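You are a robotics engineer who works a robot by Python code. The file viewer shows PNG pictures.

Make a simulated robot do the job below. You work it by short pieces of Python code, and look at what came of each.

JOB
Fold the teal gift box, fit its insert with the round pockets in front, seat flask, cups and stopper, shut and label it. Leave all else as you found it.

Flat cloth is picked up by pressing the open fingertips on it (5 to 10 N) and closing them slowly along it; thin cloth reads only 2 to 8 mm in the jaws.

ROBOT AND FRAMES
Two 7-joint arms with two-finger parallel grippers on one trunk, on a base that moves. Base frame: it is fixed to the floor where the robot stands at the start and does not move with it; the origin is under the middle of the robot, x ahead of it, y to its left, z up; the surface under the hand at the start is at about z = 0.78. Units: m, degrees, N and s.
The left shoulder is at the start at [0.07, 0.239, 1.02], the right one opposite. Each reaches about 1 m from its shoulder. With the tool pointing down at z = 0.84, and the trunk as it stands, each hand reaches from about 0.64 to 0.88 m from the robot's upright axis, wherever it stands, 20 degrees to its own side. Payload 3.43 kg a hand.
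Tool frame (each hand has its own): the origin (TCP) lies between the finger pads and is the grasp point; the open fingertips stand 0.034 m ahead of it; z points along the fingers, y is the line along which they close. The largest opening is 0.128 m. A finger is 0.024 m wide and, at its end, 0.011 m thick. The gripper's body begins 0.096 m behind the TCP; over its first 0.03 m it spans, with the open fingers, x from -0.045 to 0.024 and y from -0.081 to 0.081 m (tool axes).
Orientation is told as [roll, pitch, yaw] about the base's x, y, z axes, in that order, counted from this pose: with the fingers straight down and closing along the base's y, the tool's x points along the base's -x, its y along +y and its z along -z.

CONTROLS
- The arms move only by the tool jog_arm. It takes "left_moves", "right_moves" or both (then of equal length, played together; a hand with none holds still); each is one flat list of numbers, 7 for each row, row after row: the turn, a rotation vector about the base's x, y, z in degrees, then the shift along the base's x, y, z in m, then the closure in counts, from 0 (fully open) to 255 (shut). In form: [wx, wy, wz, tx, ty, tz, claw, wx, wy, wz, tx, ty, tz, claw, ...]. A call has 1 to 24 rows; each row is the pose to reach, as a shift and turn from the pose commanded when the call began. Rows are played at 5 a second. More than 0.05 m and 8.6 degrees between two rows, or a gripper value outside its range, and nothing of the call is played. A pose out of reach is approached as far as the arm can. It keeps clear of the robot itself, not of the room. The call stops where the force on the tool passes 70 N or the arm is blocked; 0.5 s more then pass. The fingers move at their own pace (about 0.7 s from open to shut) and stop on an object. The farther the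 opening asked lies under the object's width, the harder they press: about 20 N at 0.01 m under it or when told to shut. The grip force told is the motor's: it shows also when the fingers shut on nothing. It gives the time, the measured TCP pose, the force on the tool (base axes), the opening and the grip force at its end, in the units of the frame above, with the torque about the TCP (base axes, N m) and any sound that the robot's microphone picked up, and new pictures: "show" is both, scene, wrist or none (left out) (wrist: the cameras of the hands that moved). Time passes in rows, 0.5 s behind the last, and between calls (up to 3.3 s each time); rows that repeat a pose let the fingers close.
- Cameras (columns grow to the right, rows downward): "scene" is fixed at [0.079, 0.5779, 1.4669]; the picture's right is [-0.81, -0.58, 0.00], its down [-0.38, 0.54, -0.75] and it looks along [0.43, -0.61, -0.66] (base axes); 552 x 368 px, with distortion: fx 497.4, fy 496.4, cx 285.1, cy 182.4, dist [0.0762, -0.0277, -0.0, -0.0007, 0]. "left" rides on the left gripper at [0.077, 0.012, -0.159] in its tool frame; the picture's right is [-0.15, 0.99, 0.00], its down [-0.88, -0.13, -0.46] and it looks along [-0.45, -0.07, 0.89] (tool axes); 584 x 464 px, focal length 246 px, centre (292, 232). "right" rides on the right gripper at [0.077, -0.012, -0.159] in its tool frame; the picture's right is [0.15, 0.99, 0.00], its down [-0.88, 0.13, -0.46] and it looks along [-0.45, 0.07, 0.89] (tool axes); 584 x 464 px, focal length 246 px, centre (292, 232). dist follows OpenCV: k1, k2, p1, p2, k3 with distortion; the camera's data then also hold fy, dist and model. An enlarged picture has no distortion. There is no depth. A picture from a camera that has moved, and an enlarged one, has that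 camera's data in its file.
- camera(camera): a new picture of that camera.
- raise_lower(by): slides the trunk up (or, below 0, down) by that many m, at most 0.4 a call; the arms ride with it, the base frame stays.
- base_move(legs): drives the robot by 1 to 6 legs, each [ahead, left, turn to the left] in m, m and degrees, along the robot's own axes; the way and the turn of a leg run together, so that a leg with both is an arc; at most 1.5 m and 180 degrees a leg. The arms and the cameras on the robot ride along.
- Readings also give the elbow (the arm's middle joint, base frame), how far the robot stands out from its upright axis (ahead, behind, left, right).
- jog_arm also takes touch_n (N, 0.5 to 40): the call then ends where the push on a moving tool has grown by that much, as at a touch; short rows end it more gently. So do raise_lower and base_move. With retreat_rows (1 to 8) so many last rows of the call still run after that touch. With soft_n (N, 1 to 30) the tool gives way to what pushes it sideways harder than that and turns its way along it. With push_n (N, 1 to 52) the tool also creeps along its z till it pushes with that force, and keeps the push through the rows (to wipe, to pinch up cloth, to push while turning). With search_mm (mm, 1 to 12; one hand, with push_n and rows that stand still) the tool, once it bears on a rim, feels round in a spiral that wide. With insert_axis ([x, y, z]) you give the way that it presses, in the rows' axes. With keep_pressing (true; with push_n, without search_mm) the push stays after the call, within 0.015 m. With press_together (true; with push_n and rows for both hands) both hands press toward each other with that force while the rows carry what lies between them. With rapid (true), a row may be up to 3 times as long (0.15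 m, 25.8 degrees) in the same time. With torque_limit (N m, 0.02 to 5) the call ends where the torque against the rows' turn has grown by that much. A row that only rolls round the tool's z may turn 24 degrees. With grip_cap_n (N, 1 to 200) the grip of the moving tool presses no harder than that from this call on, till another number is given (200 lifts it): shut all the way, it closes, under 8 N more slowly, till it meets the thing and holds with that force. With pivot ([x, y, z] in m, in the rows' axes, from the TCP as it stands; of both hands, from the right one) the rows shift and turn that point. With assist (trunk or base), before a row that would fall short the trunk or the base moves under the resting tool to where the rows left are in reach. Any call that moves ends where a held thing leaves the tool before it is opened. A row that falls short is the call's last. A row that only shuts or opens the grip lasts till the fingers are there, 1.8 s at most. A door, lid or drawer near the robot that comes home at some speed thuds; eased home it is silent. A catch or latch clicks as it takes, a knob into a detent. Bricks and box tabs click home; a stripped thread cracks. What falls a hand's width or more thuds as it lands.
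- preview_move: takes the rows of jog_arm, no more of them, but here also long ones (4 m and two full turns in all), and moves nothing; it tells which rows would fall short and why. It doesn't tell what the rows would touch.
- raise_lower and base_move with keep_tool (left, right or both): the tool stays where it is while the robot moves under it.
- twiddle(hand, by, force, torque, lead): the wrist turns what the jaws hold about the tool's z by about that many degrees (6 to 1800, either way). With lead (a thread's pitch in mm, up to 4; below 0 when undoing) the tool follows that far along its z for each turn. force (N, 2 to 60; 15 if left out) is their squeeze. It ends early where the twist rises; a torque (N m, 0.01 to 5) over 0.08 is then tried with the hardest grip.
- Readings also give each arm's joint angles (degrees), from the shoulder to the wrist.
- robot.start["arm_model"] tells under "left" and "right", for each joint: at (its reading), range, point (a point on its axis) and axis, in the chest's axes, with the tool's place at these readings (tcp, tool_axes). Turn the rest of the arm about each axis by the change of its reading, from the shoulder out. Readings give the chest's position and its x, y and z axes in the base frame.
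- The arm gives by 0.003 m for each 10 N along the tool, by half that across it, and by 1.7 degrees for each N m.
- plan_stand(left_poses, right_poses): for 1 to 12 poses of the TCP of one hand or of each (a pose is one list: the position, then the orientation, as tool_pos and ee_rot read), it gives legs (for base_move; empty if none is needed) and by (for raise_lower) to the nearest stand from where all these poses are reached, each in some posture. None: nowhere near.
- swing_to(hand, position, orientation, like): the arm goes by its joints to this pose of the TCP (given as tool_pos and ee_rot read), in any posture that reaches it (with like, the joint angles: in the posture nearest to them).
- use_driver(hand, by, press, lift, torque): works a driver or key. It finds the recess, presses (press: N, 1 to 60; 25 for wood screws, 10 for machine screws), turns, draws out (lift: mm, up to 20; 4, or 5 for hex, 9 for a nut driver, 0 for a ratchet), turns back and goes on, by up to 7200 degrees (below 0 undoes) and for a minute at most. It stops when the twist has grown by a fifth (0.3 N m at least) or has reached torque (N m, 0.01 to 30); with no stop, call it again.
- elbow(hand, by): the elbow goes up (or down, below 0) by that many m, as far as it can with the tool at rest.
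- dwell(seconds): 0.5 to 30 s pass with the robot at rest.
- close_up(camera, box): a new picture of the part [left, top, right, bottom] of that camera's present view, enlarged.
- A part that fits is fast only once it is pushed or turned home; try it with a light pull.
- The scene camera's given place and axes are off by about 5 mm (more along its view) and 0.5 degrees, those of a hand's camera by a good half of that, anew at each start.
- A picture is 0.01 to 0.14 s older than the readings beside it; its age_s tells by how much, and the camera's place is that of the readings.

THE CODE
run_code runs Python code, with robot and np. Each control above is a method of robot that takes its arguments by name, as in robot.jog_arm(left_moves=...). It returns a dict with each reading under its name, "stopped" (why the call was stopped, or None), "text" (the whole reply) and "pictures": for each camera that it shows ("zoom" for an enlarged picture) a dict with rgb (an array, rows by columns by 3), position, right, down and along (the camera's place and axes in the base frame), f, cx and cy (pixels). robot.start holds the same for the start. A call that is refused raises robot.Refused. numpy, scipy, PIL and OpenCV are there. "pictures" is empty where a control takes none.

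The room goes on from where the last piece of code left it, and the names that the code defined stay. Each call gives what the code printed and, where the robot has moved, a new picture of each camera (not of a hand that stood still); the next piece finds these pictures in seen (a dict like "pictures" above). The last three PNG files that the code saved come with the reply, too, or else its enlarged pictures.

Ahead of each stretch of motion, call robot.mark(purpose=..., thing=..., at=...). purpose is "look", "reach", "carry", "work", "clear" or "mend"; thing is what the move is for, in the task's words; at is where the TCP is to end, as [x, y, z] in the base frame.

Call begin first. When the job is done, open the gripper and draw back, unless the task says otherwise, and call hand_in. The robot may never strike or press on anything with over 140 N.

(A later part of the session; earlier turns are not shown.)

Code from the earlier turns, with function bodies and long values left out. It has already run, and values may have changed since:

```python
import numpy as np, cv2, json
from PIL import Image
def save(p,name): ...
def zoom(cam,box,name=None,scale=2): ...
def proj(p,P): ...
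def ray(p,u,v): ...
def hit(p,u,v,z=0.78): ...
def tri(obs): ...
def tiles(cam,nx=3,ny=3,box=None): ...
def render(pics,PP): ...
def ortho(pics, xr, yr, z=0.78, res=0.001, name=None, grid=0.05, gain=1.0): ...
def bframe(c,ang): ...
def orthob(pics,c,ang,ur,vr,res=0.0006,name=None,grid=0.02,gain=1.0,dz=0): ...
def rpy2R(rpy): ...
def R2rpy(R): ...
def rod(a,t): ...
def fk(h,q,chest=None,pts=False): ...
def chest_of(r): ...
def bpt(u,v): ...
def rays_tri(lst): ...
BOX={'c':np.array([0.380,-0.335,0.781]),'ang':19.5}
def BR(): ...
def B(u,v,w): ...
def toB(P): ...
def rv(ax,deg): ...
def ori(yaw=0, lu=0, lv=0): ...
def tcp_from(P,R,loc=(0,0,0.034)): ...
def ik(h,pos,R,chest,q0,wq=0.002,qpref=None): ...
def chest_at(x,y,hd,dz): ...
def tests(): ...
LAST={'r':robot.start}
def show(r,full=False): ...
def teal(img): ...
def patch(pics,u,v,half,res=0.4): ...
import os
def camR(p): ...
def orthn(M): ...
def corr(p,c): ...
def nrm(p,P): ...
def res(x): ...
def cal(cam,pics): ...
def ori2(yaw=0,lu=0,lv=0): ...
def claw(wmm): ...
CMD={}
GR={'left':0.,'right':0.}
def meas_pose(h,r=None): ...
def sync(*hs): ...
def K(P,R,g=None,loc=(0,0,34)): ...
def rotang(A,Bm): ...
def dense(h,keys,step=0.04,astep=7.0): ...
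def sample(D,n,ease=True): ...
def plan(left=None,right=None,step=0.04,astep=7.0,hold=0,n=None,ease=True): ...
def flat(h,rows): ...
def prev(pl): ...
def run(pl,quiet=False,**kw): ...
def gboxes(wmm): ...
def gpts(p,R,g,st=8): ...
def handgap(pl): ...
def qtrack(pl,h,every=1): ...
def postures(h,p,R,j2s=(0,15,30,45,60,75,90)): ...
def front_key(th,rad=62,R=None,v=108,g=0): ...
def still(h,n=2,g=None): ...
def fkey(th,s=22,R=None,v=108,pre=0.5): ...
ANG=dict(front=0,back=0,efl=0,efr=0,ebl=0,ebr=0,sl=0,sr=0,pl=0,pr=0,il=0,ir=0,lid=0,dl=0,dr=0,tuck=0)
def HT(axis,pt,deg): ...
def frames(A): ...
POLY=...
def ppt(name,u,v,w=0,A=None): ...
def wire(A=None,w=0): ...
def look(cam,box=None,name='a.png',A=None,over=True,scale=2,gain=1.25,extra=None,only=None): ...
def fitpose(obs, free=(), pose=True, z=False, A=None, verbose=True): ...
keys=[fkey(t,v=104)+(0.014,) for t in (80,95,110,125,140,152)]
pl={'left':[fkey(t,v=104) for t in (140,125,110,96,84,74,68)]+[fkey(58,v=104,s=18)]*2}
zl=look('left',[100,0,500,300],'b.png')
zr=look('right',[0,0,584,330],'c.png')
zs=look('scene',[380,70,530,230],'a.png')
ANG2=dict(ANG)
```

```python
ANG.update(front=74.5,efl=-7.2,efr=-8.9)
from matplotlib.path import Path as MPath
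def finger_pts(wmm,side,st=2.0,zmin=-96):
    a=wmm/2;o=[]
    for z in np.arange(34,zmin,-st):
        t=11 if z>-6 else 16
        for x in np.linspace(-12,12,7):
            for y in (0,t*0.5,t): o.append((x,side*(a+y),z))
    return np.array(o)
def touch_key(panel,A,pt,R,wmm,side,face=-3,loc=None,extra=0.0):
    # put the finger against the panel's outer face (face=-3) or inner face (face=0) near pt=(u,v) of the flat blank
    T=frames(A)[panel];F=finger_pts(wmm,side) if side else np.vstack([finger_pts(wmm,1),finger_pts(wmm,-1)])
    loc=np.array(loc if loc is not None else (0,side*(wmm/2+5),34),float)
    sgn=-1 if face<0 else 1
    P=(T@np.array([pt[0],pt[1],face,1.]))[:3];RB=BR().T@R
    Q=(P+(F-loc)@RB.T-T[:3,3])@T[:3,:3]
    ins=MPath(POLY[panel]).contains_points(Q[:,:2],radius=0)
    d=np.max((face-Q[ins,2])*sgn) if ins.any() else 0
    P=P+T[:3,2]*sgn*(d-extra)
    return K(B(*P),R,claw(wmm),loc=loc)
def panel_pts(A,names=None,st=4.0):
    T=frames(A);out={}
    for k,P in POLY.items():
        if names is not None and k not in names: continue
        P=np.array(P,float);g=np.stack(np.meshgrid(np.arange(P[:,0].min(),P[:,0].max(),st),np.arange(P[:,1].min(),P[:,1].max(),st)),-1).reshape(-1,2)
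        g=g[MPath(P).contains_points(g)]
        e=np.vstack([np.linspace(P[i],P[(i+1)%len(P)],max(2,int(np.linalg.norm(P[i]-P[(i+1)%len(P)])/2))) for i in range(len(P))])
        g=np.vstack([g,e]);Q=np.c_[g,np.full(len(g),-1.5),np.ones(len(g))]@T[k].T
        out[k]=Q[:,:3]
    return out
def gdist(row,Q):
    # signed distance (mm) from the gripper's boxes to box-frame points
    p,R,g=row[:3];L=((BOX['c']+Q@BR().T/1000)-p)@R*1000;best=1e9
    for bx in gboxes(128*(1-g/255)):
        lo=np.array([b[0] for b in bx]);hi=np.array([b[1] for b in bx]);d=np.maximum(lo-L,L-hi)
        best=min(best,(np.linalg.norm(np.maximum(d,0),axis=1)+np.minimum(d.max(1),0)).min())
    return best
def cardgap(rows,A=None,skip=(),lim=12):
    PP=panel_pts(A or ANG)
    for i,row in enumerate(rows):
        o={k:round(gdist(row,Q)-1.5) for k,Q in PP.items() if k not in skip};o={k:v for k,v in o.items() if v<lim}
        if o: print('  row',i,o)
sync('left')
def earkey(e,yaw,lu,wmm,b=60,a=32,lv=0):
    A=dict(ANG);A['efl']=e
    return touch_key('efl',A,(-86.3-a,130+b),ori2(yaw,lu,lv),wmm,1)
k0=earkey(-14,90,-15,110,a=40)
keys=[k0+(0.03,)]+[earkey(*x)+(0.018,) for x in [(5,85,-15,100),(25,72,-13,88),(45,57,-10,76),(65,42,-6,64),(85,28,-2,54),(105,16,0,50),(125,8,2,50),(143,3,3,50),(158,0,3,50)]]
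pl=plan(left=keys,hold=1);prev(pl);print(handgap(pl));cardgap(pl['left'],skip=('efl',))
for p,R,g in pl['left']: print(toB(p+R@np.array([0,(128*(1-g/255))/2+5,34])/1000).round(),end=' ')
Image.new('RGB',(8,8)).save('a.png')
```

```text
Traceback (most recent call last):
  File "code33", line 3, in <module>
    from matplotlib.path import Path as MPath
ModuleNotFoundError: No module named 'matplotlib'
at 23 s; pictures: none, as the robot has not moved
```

```python
class MPath:
    def __init__(s,P): s.P=np.array(P,float)
    def contains_points(s,Q,radius=0):
        Q=np.asarray(Q,float);ins=np.zeros(len(Q),bool);P=s.P
        for i in range(len(P)):
            a,b=P[i],P[(i+1)%len(P)]
            if a[1]==b[1]: continue
            ins^=((a[1]>Q[:,1])!=(b[1]>Q[:,1]))&(Q[:,0]<(b[0]-a[0])*(Q[:,1]-a[1])/(b[1]-a[1])+a[0])
        return ins
def finger_pts(wmm,side,st=2.0,zmin=-96):
    a=wmm/2;o=[]
    for z in np.arange(34,zmin,-st):
        t=11 if z>-6 else 16
        for x in np.linspace(-12,12,7):
            for y in (0,t*0.5,t): o.append((x,side*(a+y),z))
    return np.array(o)
def touch_key(panel,A,pt,R,wmm,side,face=-3,loc=None,extra=0.0):
    T=frames(A)[panel];F=finger_pts(wmm,side) if side else np.vstack([finger_pts(wmm,1),finger_pts(wmm,-1)])
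    loc=np.array(loc if loc is not None else (0,side*(wmm/2+5),34),float)
    sgn=-1 if face<0 else 1
    P=(T@np.array([pt[0],pt[1],face,1.]))[:3];RB=BR().T@R
    Q=(P+(F-loc)@RB.T-T[:3,3])@T[:3,:3]
    ins=MPath(POLY[panel]).contains_points(Q[:,:2])
    d=np.max((face-Q[ins,2])*sgn) if ins.any() else 0
    P=P+T[:3,2]*sgn*(d-extra)
    return K(B(*P),R,claw(wmm),loc=loc)
def panel_pts(A,names=None,st=4.0):
    T=frames(A);out={}
    for k,P in POLY.items():
        if names is not None and k not in names: continue
        P=np.array(P,float);g=np.stack(np.meshgrid(np.arange(P[:,0].min(),P[:,0].max(),st),np.arange(P[:,1].min(),P[:,1].max(),st)),-1).reshape(-1,2)
        g=g[MPath(P).contains_points(g)]
        e=np.vstack([np.linspace(P[i],P[(i+1)%len(P)],max(2,int(np.linalg.norm(P[i]-P[(i+1)%len(P)])/2))) for i in range(len(P))])
        g=np.vstack([g,e]);Q=np.c_[g,np.full(len(g),-1.5),np.ones(len(g))]@T[k].T
        out[k]=Q[:,:3]
    return out
def gdist(row,Q):
    p,R,g=row[:3];L=((BOX['c']+Q@BR().T/1000)-p)@R*1000;best=1e9
    for bx in gboxes(128*(1-g/255)):
        lo=np.array([b[0] for b in bx]);hi=np.array([b[1] for b in bx]);d=np.maximum(lo-L,L-hi)
        best=min(best,(np.linalg.norm(np.maximum(d,0),axis=1)+np.minimum(d.max(1),0)).min())
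    return best
def cardgap(rows,A=None,skip=(),lim=12):
    PP=panel_pts(A or ANG)
    for i,row in enumerate(rows):
        o={k:round(gdist(row,Q)-1.5) for k,Q in PP.items() if k not in skip};o={k:v for k,v in o.items() if v<lim}
        if o: print('  row',i,o)
_prev=prev
def prev(pl):
    r=_prev(pl);Image.new('RGB',(8,8)).save('z.png');return r
sync('left')
def earkey(e,yaw,lu,wmm,b=60,a=32,lv=0):
    A=dict(ANG);A['efl']=e
    return touch_key('efl',A,(-86.3-a,130+b),ori2(yaw,lu,lv),wmm,1)
k0=earkey(-14,90,-15,110,a=40)
keys=[k0+(0.03,)]+[earkey(*x)+(0.018,) for x in [(5,85,-15,100),(25,72,-13,88),(45,57,-10,76),(65,42,-6,64),(85,28,-2,54),(105,16,0,50),(125,8,2,50),(143,3,3,50),(158,0,3,50)]]
pl=plan(left=keys,hold=1);prev(pl);print(handgap(pl));cardgap(pl['left'],skip=('efl',))
for p,R,g in pl['left']: print(toB(p+R@np.array([0,(128*(1-g/255))/2+5,34])/1000).round(),end=' ')
```

```text
20 rows; every row is in reach
[71, 82, 98, 101, 94, 88, 83, 81, 80, 78, 65, 53, 41, 30, 19, 7, 5, 5, 3, 3]
[-127.  121.   44.] [-124.  148.   38.] [-121.  176.   33.] [-106.  189.   30.] [-92. 190.  30.] [-82. 189.  33.] [-74. 187.  35.] [-67. 183.  37.] [-60. 179.  39.] [-54. 173.  41.] [-47. 166.  43.] [-43. 157.  44.] [-39. 148.  45.] [-37. 137.  45.] [-36. 125.  46.] [-40. 109.  45.] [-47.  95.  43.] [-56.  85.  40.] [-61.  80.  39.] [-61.  80.  39.]
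at 23 s; pictures: scene, z.png
```

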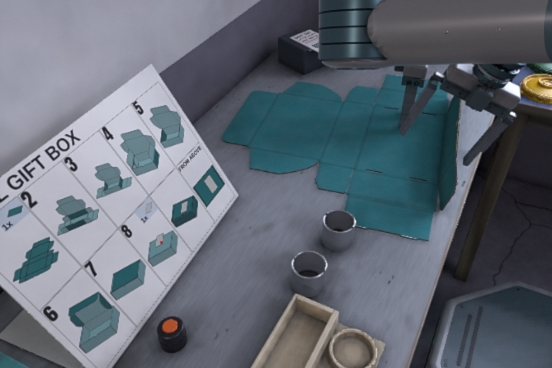

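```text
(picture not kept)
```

```python
keys=[k0+(0.03,)]+[earkey(e,y,lu,wm,b=b,a=a,lv=lv)+(0.018,) for e,y,lu,wm,lv,b,a in [(5,85,-15,100,0,60,32),(25,72,-13,88,0,60,30),(45,57,-10,76,2,60,28),(65,42,-6,64,5,62,26),(85,28,-2,54,9,64,24),(105,16,0,50,13,66,22),(125,8,2,48,17,68,22),(143,3,3,46,19,68,22),(158,0,3,46,20,68,22)]]
pl=plan(left=keys,hold=1);pv=prev(pl);g=handgap(pl);print(g);cardgap(pl['left'],skip=('efl',))
if 'every row' in pv['text'] and min(g)>25:
    robot.mark(purpose='work',thing='teal gift box: fold the front left ear in',at=list(pl['left'][-1][0]))
    r=run(pl)
    ANG['efl']=150
    zs=look('scene',[340,90,500,250],'a.png');zr=look('right',[292,0,584,240],'c.png');os.remove('z.png')
```

```text
20 rows; every row is in reach
[71, 82, 98, 100, 93, 87, 84, 84, 85, 84, 75, 69, 63, 56, 49, 41, 34, 26, 22, 22]
at 23 s; pictures: scene, z.png
```

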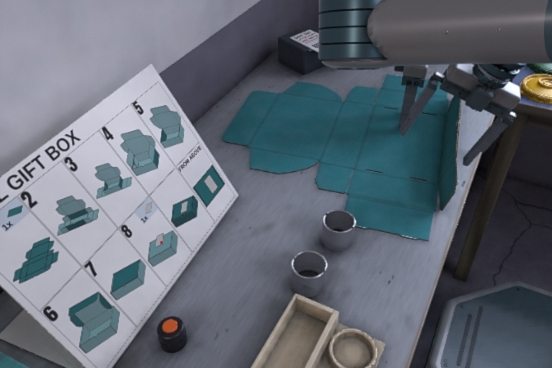

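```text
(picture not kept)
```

```python
robot.mark(purpose='work',thing='teal gift box: fold the front left ear in',at=list(pl['left'][-1][0]))
r=run(pl)
ANG['efl']=150
zs=look('scene',[340,90,500,250],'a.png');zl=look('left',[120,0,464,273],'c.png')
```

```text
t 28.2 stopped: None
  left tcp [0.317, -0.2935, 0.8526] rot [-19.8, 3.1, 18.6] tipB [-53.8  46.6  38.3] F_B [0.  0.4 0.1] w 0.0463 g 0.1 q [89, 17, -124, 123, -123, 44, -51]
  right tcp [0.4133, -0.4073, 0.8173] rot [-0.1, -0.4, 19.4] tipB [  4.  -80.1   0.9] F_B [ 1.2 -0.6 17.8] w 0.0454 g 0.2 q [54, 37, -78, 115, -120, 92, -116]
  > left joints allow a turn about the tool's z of: [150.0, -280.0]
at 28 s; pictures: scene, left, a.png, c.png
```

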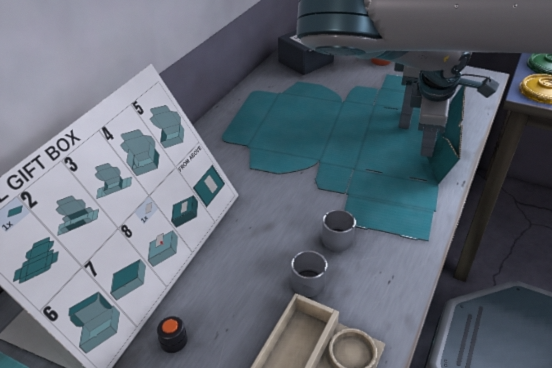

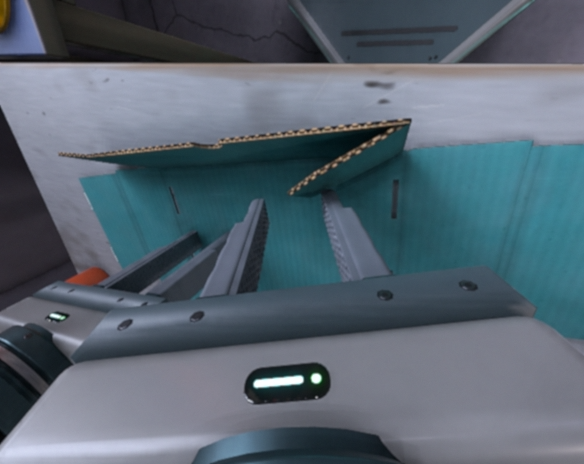

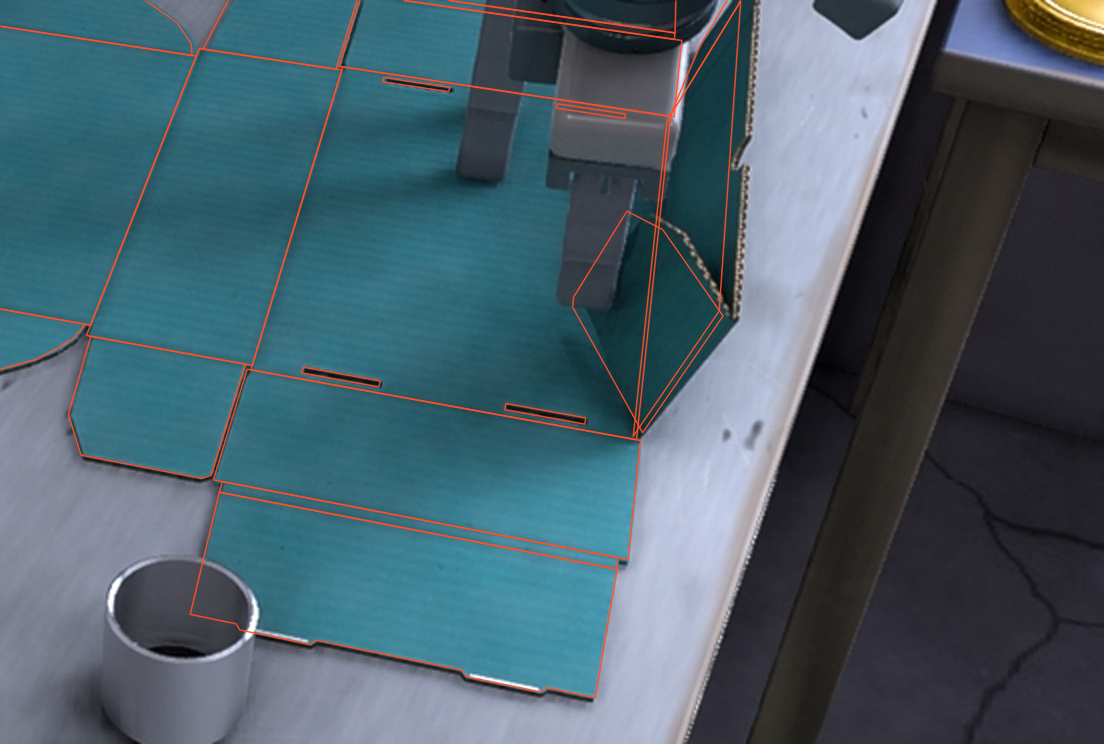

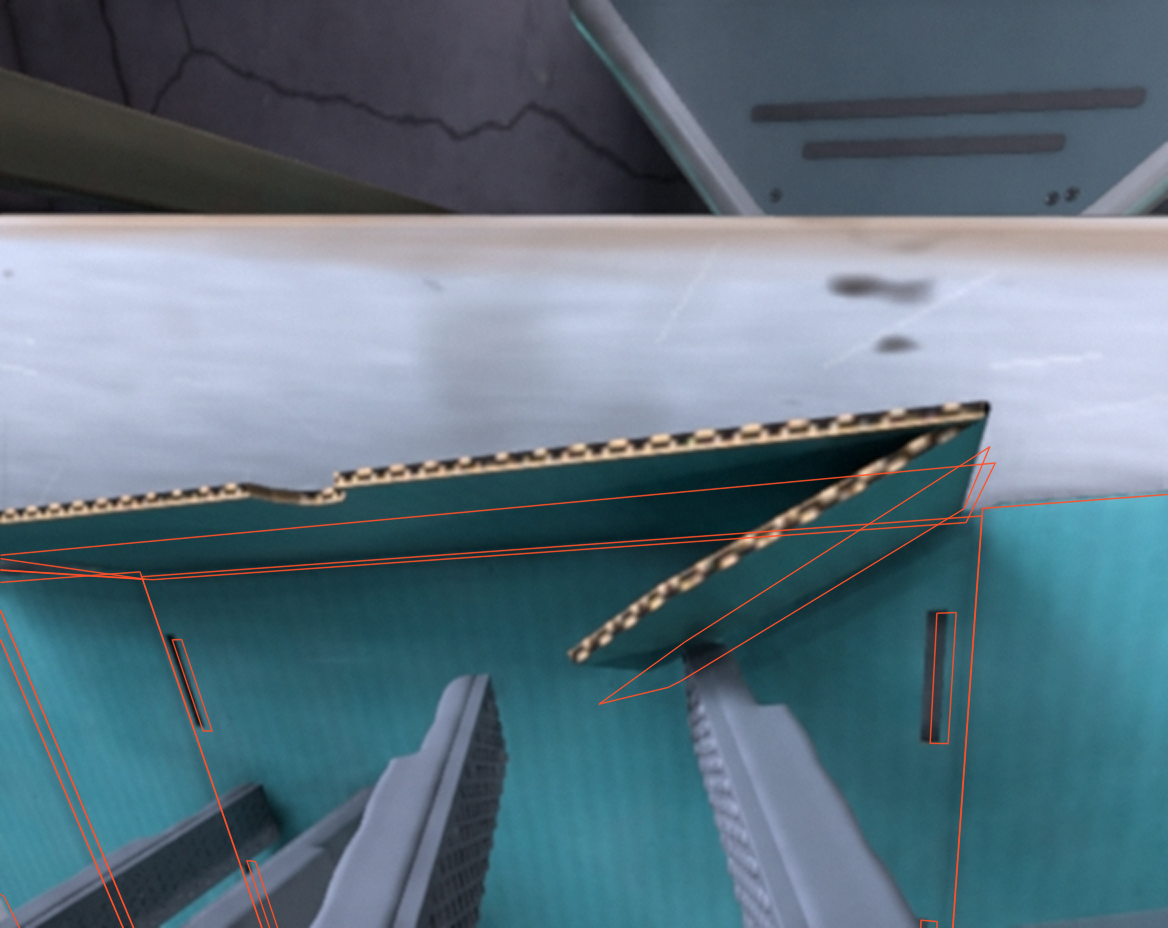

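```python
sync('left')
RE=ori(0,0,3)
def okey(u,v,w,R,wmm,side=1): return K(B(u,v,w),R,claw(wmm),loc=(0,side*wmm/2,34))
keys=[earkey(135,3,2,50,b=68,a=36,lv=17)+(0.022,),earkey(108,3,0,56,b=68,a=50,lv=13)+(0.022,),earkey(80,2,0,66,b=66,a=68,lv=10)+(0.022,),
      okey(0,175,112,ori(0,0,8),85),okey(80,212,75,RE,115),okey(120,219,25,RE,120),okey(120,219,6,RE,120)+(0.015,)]
pl=plan(left=keys,hold=1);pv=_prev(pl);g=handgap(pl);print(g);ANG['efl']=79;cardgap(pl['left'][4:])
if 'every row' in pv['text']:
    robot.mark(purpose='reach',thing='teal gift box: back left ear',at=list(pl['left'][-1][0]))
    r=run(pl)
    zs=look('scene',[290,90,500,250],'a.png');zl=look('left',[160,0,504,273],'c.png')
```

```text
13 rows; every row is in reach
[27, 35, 48, 62, 74, 81, 81, 83, 92, 99, 99, 99, 99]
  row 7 {'ebl': 9}
  row 8 {'ebl': 9}
t 31.5 stopped: None
  left tcp [0.448, -0.1439, 0.8242] rot [-3.0, 0.3, 18.0] tipB [118.9 157.5   7.9] F_B [-0.7  0.1  0.3] w 0.1202 g 0.1 q [90, 23, -124, 100, -97, 53, -92]
  right tcp [0.4133, -0.4073, 0.8173] rot [-0.1, -0.4, 19.4] tipB [  4.  -80.1   0.9] F_B [ 2.4 -1.9 20.3] w 0.0454 g 0.2 q [54, 37, -79, 114, -121, 91, -117]
  > left joints allow a turn about the tool's z of: [80.0, -270.0]
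at 32 s; pictures: scene, left, a.png, c.png
```

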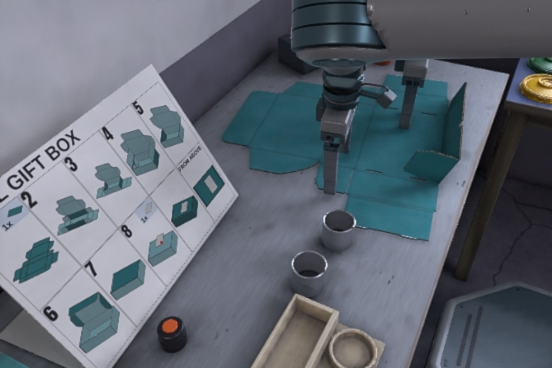

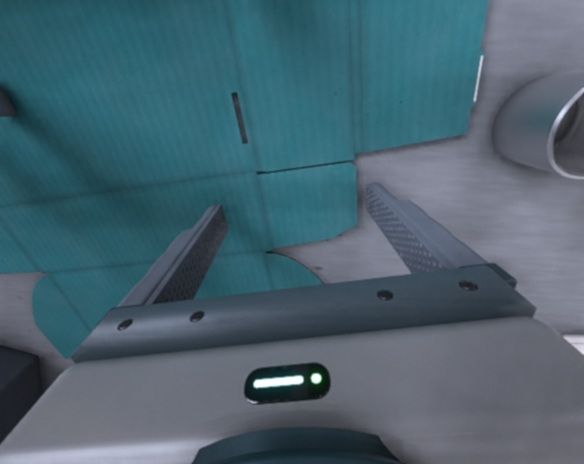

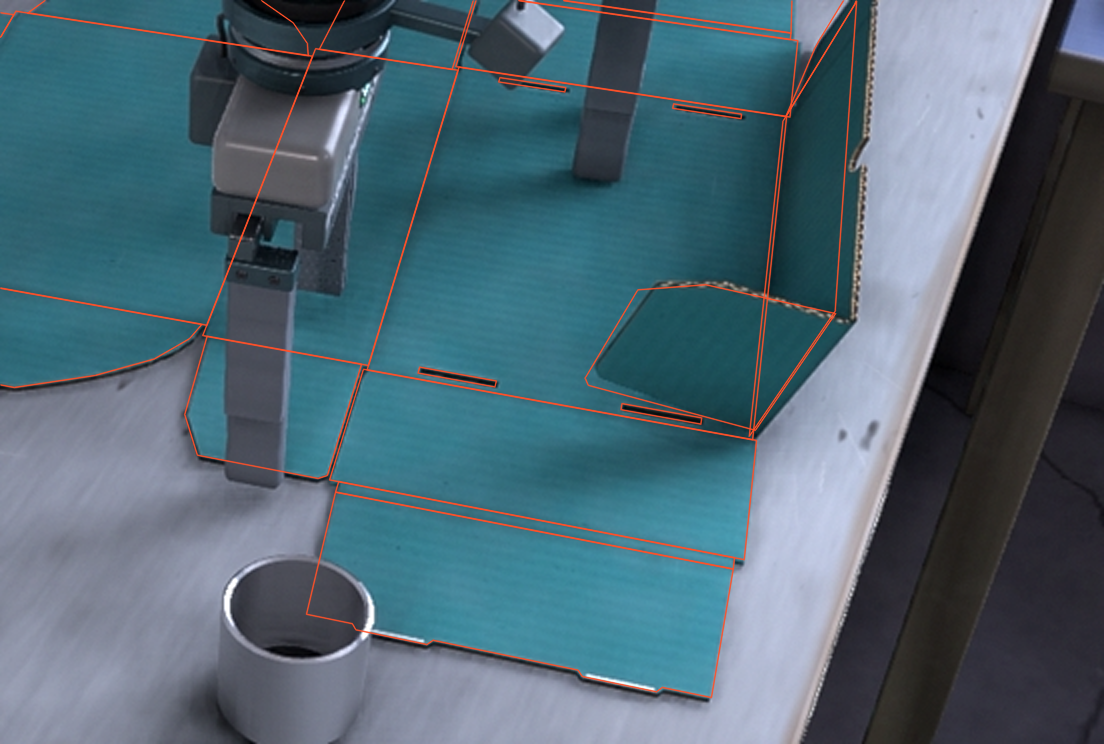

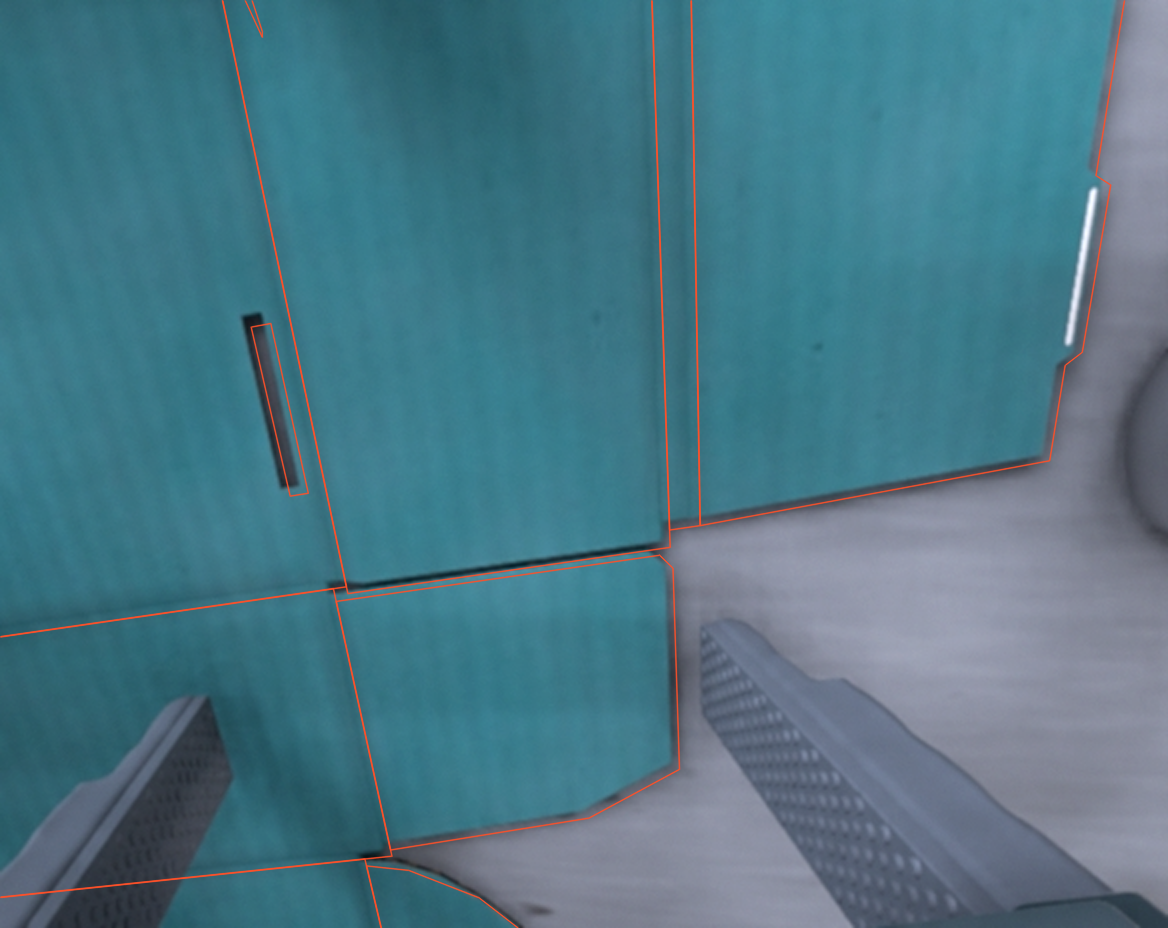

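```python
fitpose([(zs,856,168,'front',-164.6,10.5),(zs,851,321,'front',-164.6,130),(zs,660,286,'efl',-147,212,-3),(zs,597,374,'efl',-93,212,-3)],free=['front','efl'],pose=False)
BOXS={'c':BOX['c'].copy(),'ang':BOX['ang']}
fitpose([(zl,252,315,'floor',28.3,126.8),(zl,289,487,'floor',63.5,126.8),(zl,669,763,'ebl',147,212),(zl,1043,454,'il',81,294),(zl,362,856,'back',164.6,122),(zl,661,543,'sl',88,211.5)],z=True)
p,R=meas_pose('left');print('pad edge',toB(p+R@np.array([0,0.0601,0.034])))
```

```text
box [ 0.3847 -0.3324  0.7824] 18.23 {'front': np.float64(69.0), 'efl': np.float64(78.7)} res mm [ 2.3 -2.9  0.2 -1.2 -0.1  0.9 -0.9 -0.8]
box [ 0.3836 -0.3346  0.7822] 18.22 {} res mm [-0.1  0.6  0.3  0.2  0.9  0.3 -0.2 -0.1 -1.2 -0.5  0.3 -0.5]
pad edge [120.85443174 219.24201647   4.890735  ]
at 32 s; pictures: none, as the robot has not moved
```

```python
sync('left');RE=ori(0,0,3)
def padB(h,side=1,r=None):
    r=r or LAST['r'];p,R=meas_pose(h,r);return toB(p+R@np.array([0,side*r[h+'_gripper_width']/2,0.034]))
pl={'left':[okey(120.8,v,w,RE,120) for v,w in [(217.5,2),(216,0),(215.5,-1),(215.5,-1.8),(215.5,-2.5),(215.5,-3.2),(215.5,-3.9),(215.5,-4.6),(215.5,-5.3),(215.5,-6)]]}
robot.mark(purpose='reach',thing='teal gift box: back left ear',at=list(pl['left'][6][0]))
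r=run(pl,touch_n=2.0);print(padB('left'))
```

```text
t 33.6 stopped: stopped in row 8 (left hand): the force on the tool changed by as much as was asked; the commanded pose now lies on the row's line, as far along as the tool got
  left tcp [0.4489, -0.1469, 0.8175] rot [-2.9, -0.2, 18.4] tipB [120.9 156.2   1.3] F_B [ 0.2  0.  -0.1] w 0.1202 g 0.1 q [89, 22, -124, 99, -98, 53, -90]
  right tcp [0.4133, -0.4073, 0.8173] rot [-0.1, -0.4, 19.4] tipB [  5.7 -78.4   1.1] F_B [ 2.3 -0.8 17.9] w 0.0454 g 0.1 q [54, 37, -79, 114, -121, 91, -117]
  > left joints allow a turn about the tool's z of: [80.0, -270.0]
  > stopped in row 8 (left hand): the force on the tool changed by as much as was asked; the commanded pose now lies on the row's line, as far along as the tool got
[120.68774674 216.17549931  -1.70784683]
at 34 s; pictures: scene, left
```

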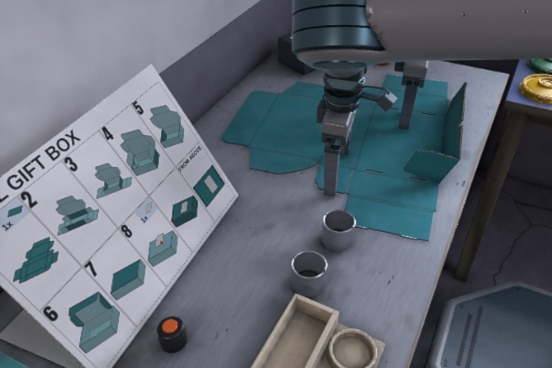

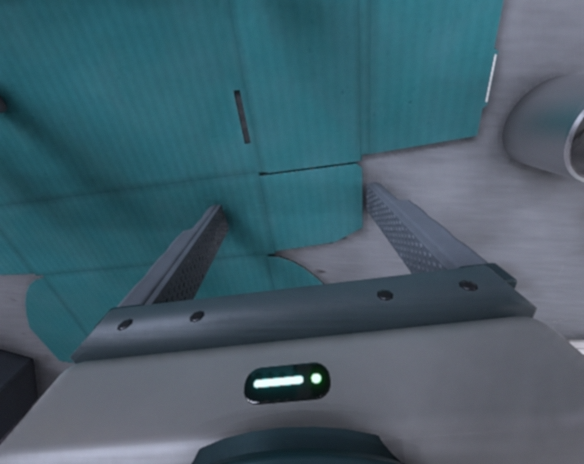

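```python
robot.mark(purpose='work',thing='teal gift box: pick up the back left ear by its edge',at=list(CMD['left'][0]))
r=run(still('left',2,claw(106.5)),grip_cap_n=5);print(padB('left'))
```

```text
t 34.8 stopped: None
  left tcp [0.4482, -0.1452, 0.8174] rot [-2.6, -0.1, 18.4] tipB [120.7 158.2   1.2] F_B [-0.7  3.8 -0.1] w 0.109 g 1.6 q [89, 22, -124, 99, -98, 53, -91]
  right tcp [0.4133, -0.4073, 0.8173] rot [-0.1, -0.4, 19.4] tipB [  5.7 -78.4   1.1] F_B [ 2.4 -1.5 18.9] w 0.0454 g 0.0 q [54, 37, -79, 114, -121, 91, -117]
  > left joints allow a turn about the tool's z of: [80.0, -270.0]
[120.50559768 212.6076448   -1.24820512]
at 35 s; pictures: scene, left
```

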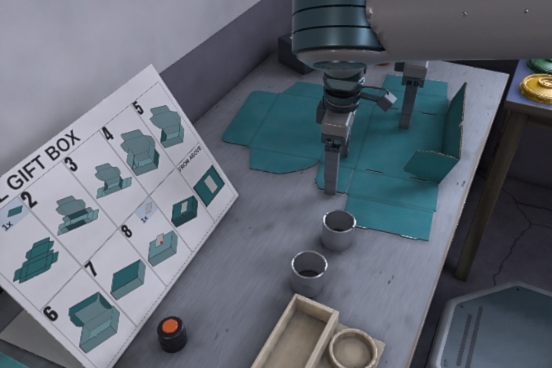

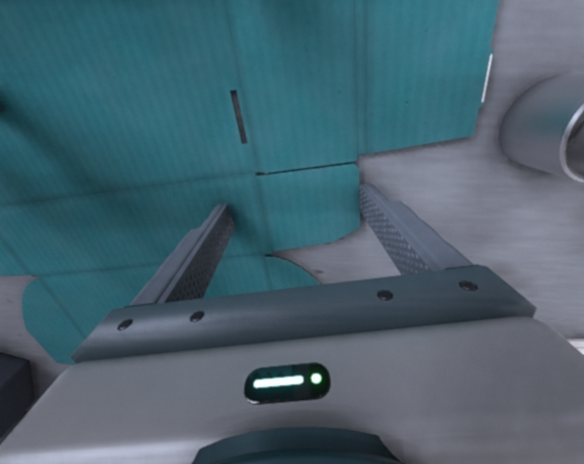

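```python
def arckey(e,rad,wmm,R,u=120.7,off=0.0,hv=130,sg=1,dw=0):
    t=np.radians(e);return okey(u,sg*(hv+rad*np.cos(t)+off*np.sin(t)),-1.4+dw+rad*np.sin(t)-off*np.cos(t),R,wmm,side=sg)
keys=[arckey(e,79.2,106.5,RE)+(st,) for e,st in [(4,0.005),(10,0.008),(18,0.011),(28,0.014),(40,0.016),(52,0.016)]]
keys+=[arckey(e,b,wm,R_,off=1.5)+(0.02,) for e,b,wm,R_ in [(66,72,106.5,RE),(82,65,95,RE),(100,61,75,ori(0,0,5)),(120,60,58,ori(0,0,7)),(140,60,50,ori(0,0,8)),(158,60,50,ori(0,0,8))]]
pl=plan(left=keys,hold=1,ease=False);pv=_prev(pl);g=handgap(pl);print(g);cardgap(pl['left'][3:],skip=('ebl',))
if 'every row' in pv['text'] and min(g)>20:
    robot.mark(purpose='work',thing='teal gift box: fold the back left ear in',at=list(pl['left'][-1][0]))
    r=run(pl);print(padB('left'))
    ANG['ebl']=157
    zs=look('scene',[290,90,500,250],'a.png');zl=look('left',[160,0,504,273],'c.png')
```

```text
12 rows; every row is in reach
[94, 93, 91, 88, 84, 77, 65, 54, 51, 46, 43, 43]
t 37.8 stopped: None
  left tcp [0.479, -0.2453, 0.8416] rot [-8.1, 0.1, 18.0] tipB [118.5  50.2  25.7] F_B [ 0.3 -0.2  0. ] w 0.082 g 0.1 q [87, 14, -118, 93, -95, 53, -90]
  right tcp [0.4133, -0.4074, 0.8173] rot [-0.1, -0.4, 19.4] tipB [  5.7 -78.5   1.1] F_B [ 2.1  0.  18.5] w 0.0454 g 0.1 q [54, 37, -79, 114, -122, 91, -117]
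  > left joints allow a turn about the tool's z of: [80.0, -260.0]
[118.62792739  90.79517277  19.95132681]
at 38 s; pictures: scene, left, a.png, c.png
```

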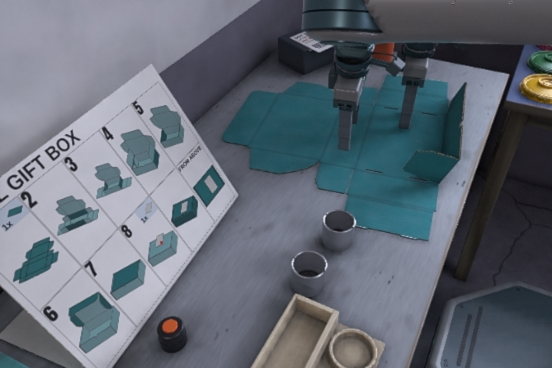

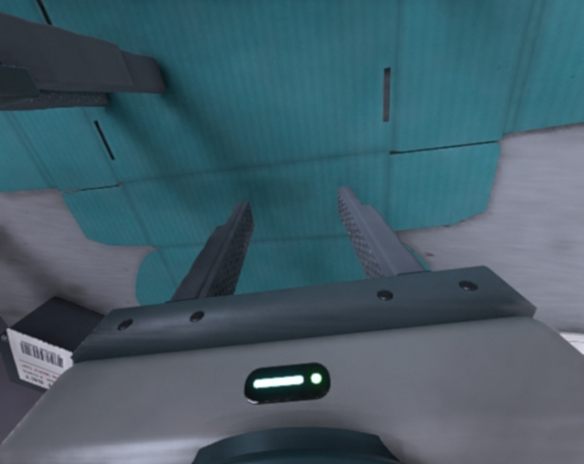

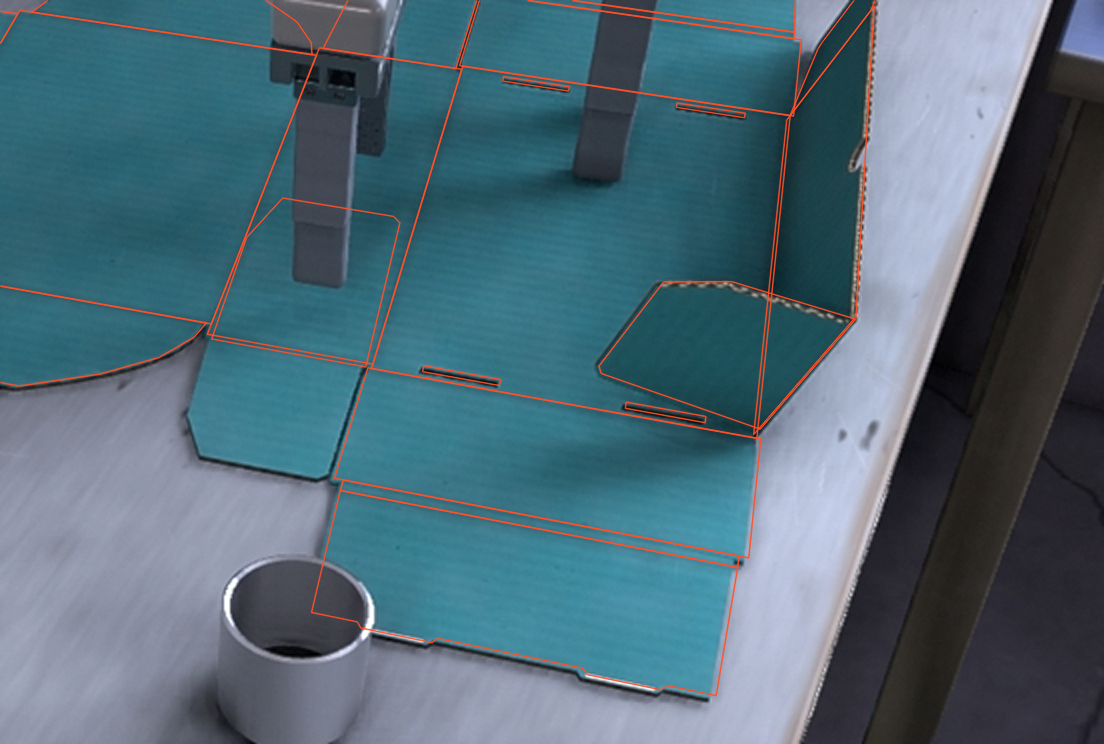

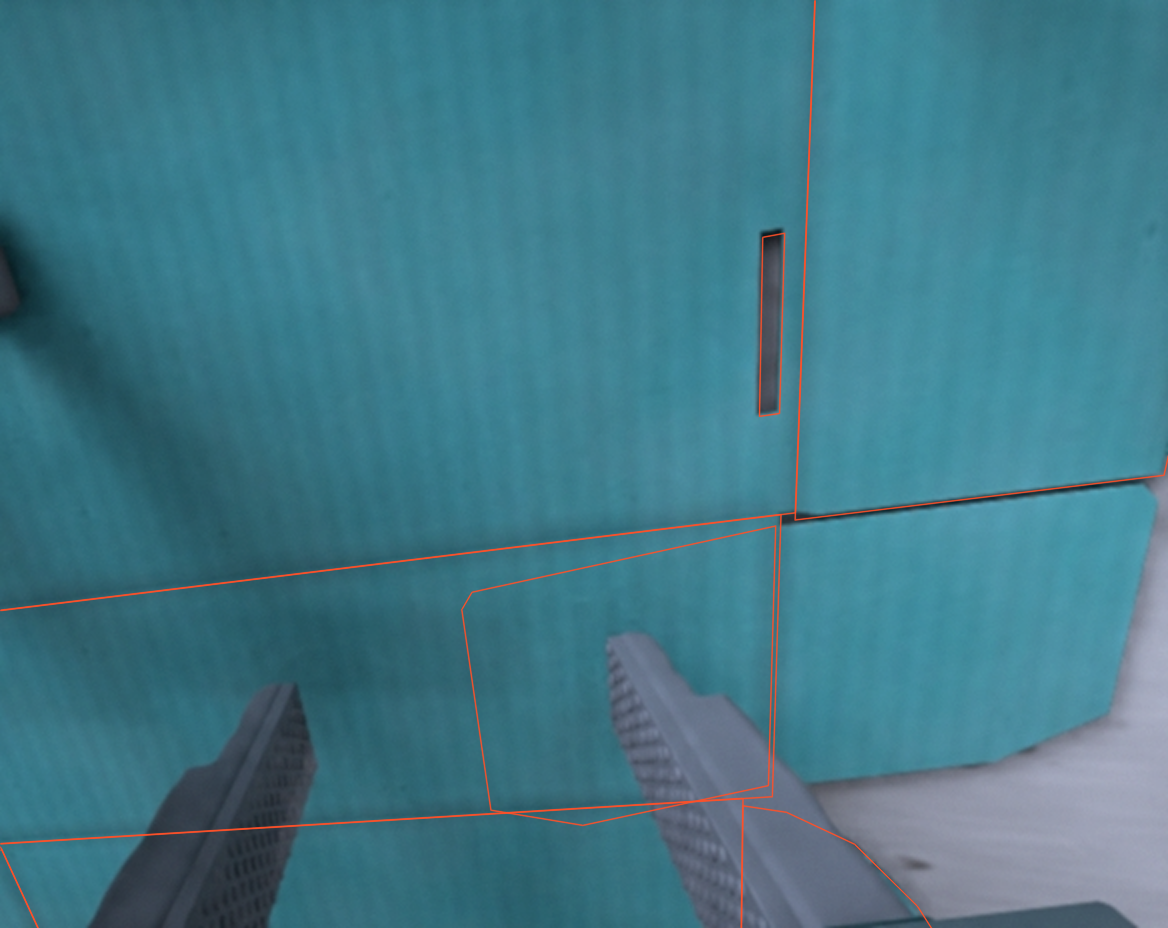

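```python
ANG['ebl']=0
sync('left');GR['left']=claw(82)
pl=plan(left=[okey(116,150,26,RE,105),okey(112,212,16,RE,120),okey(112,216.5,3,RE,120)+(0.012,),okey(112,216.5,-1,RE,120)+(0.004,)],hold=1)
cardgap(pl['left'],lim=3)
robot.mark(purpose='mend',thing='teal gift box: back left ear',at=list(pl['left'][-1][0]))
r=run(pl,grip_cap_n=200);print(padB('left'))
zl=look('left',[320,140,420,220],'c.png',gain=1.4)
```

```text
t 40.0 stopped: None
  left tcp [0.4439, -0.1491, 0.8177] rot [-3.2, 0.0, 18.1] tipB [115.3 155.4   1.5] F_B [-0.1 -0.3  0. ] w 0.1198 g 0.2 q [88, 23, -124, 100, -100, 53, -90]
  right tcp [0.4132, -0.4074, 0.8173] rot [-0.1, -0.4, 19.4] tipB [  5.6 -78.5   1.1] F_B [ 2.2 -1.4 18.5] w 0.0454 g 0.1 q [53, 37, -79, 114, -122, 90, -117]
  > left joints allow a turn about the tool's z of: [80.0, -270.0]
[115.42581827 215.25497769  -1.80167252]
at 40 s; pictures: scene, left, c.png
```

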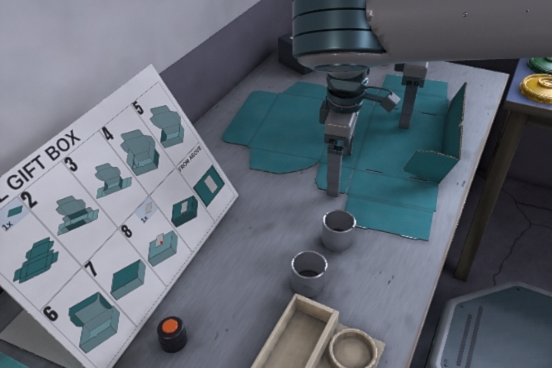

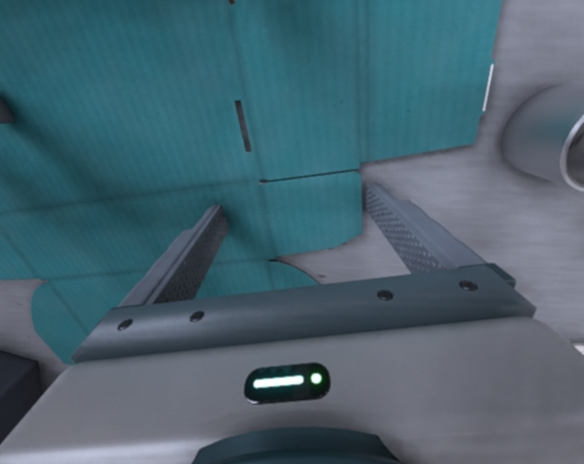

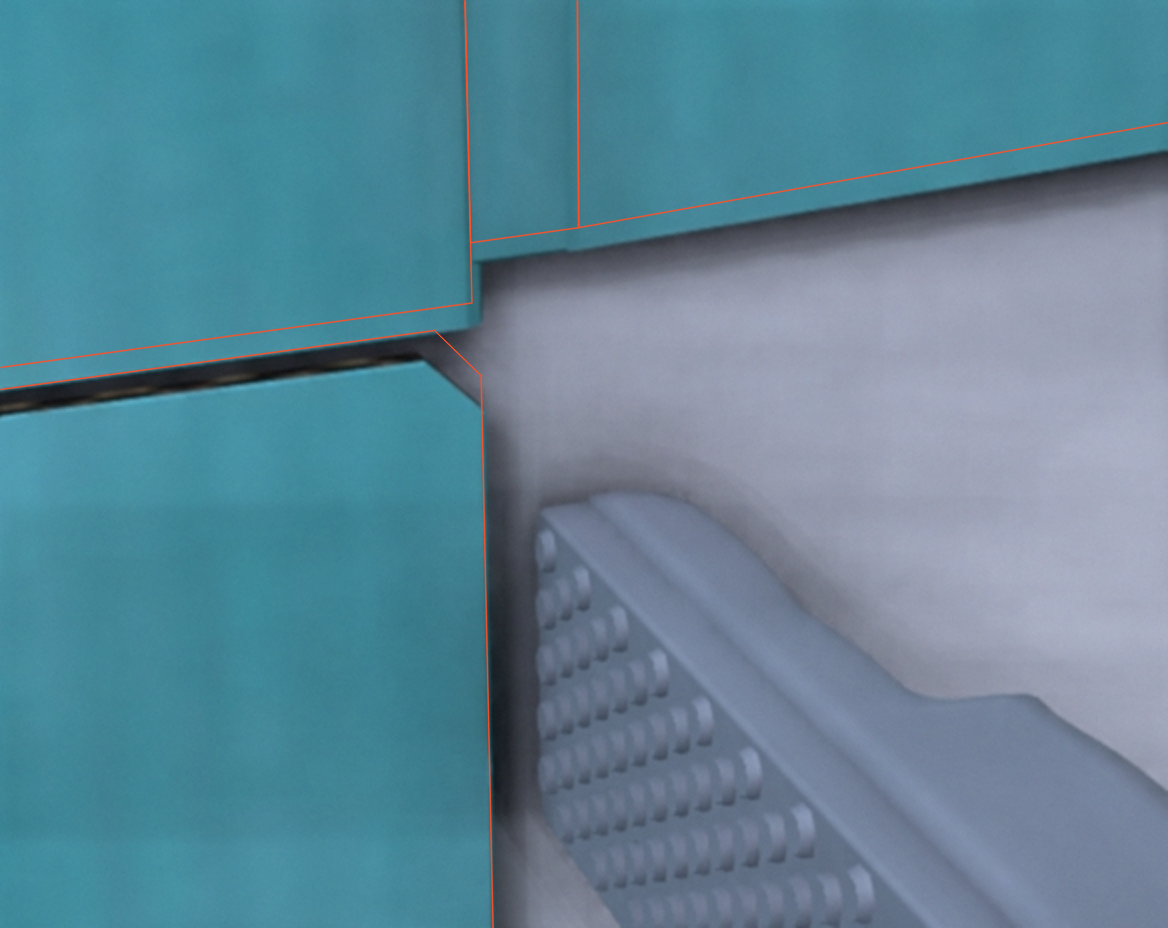

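```python
def rel(h,du=0,dv=0,dw=0,g=None,R=None):
    return (CMD[h][0]+BR()@np.array([du,dv,dw])/1000.,CMD[h][1] if R is None else R,GR[h] if g is None else g)
robot.mark(purpose='work',thing='teal gift box: pick up the back left ear by its edge',at=list(CMD['left'][0]))
r=run({'left':[rel('left',0,0,-1.6),rel('left',0,0,-1.8,claw(111)),rel('left',0,0,-2.0,claw(103)),rel('left',0,0,-2.0,claw(103)),rel('left',0,0,-2.0,claw(103))]});print(padB('left'))
zl=look('left',[320,140,420,220],'c.png',gain=1.4)
```

```text
t 41.2 stopped: None
  left tcp [0.443, -0.1458, 0.8164] rot [-2.2, 0.1, 18.1] tipB [115.4 159.5   0.2] F_B [1.3 7.1 3. ] w 0.1045 g 3.3 q [88, 22, -124, 99, -99, 54, -90]
  right tcp [0.4132, -0.4074, 0.8173] rot [-0.1, -0.4, 19.4] tipB [  5.6 -78.5   1.1] F_B [ 2.1 -2.4 18.7] w 0.0454 g 0.0 q [53, 37, -79, 113, -122, 90, -117]
  > left joints allow a turn about the tool's z of: [80.0, -270.0]
[115.52507818 211.66869797  -1.79162577]
at 41 s; pictures: scene, left, c.png
```

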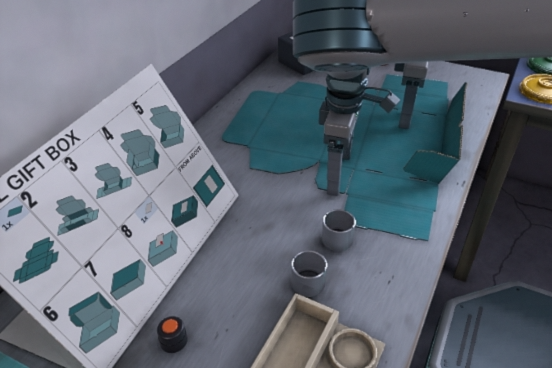

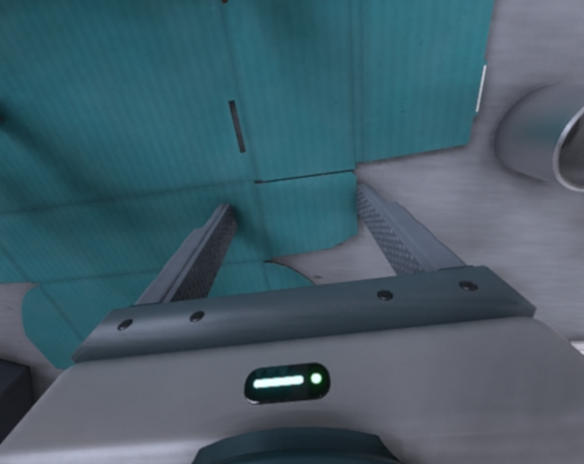

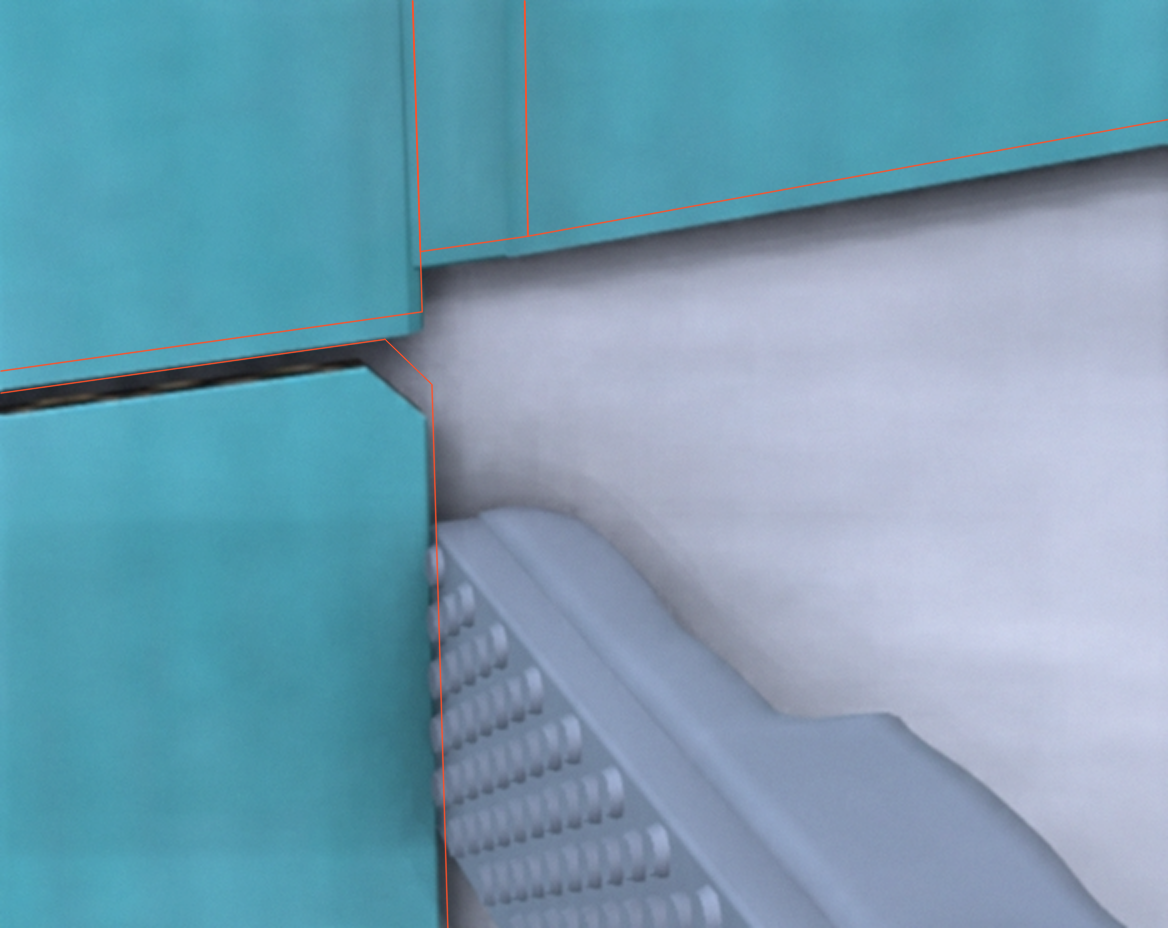

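```python
r=run({'left':[rel('left',0,dv,dw) for dv,dw in [(0,1.2),(0,2.6),(0,4.2),(-0.1,6),(-0.3,8.5),(-0.5,11),(-0.5,11),(-0.5,11)]]});print(padB('left'))
zl=look('left',[250,120,420,255],'c.png',gain=1.4);zs=look('scene',[300,150,390,210],'a.png')
```

```text
t 42.9 stopped: None
  left tcp [0.4433, -0.1447, 0.8275] rot [-2.3, -0.1, 18.1] tipB [116.2 160.3  11.3] F_B [-1.5  7.1  0.2] w 0.1044 g 2.7 q [89, 23, -123, 100, -99, 55, -90]
  right tcp [0.4132, -0.4075, 0.8173] rot [0.0, -0.3, 19.4] tipB [  5.5 -78.5   1.1] F_B [ 2.3 -2.5 18.7] w 0.0454 g 0.0 q [53, 37, -79, 113, -122, 90, -117]
  > left joints allow a turn about the tool's z of: [80.0, -270.0]
[116.27952791 212.50660688   9.22158754]
at 43 s; pictures: scene, left, c.png, a.png
```

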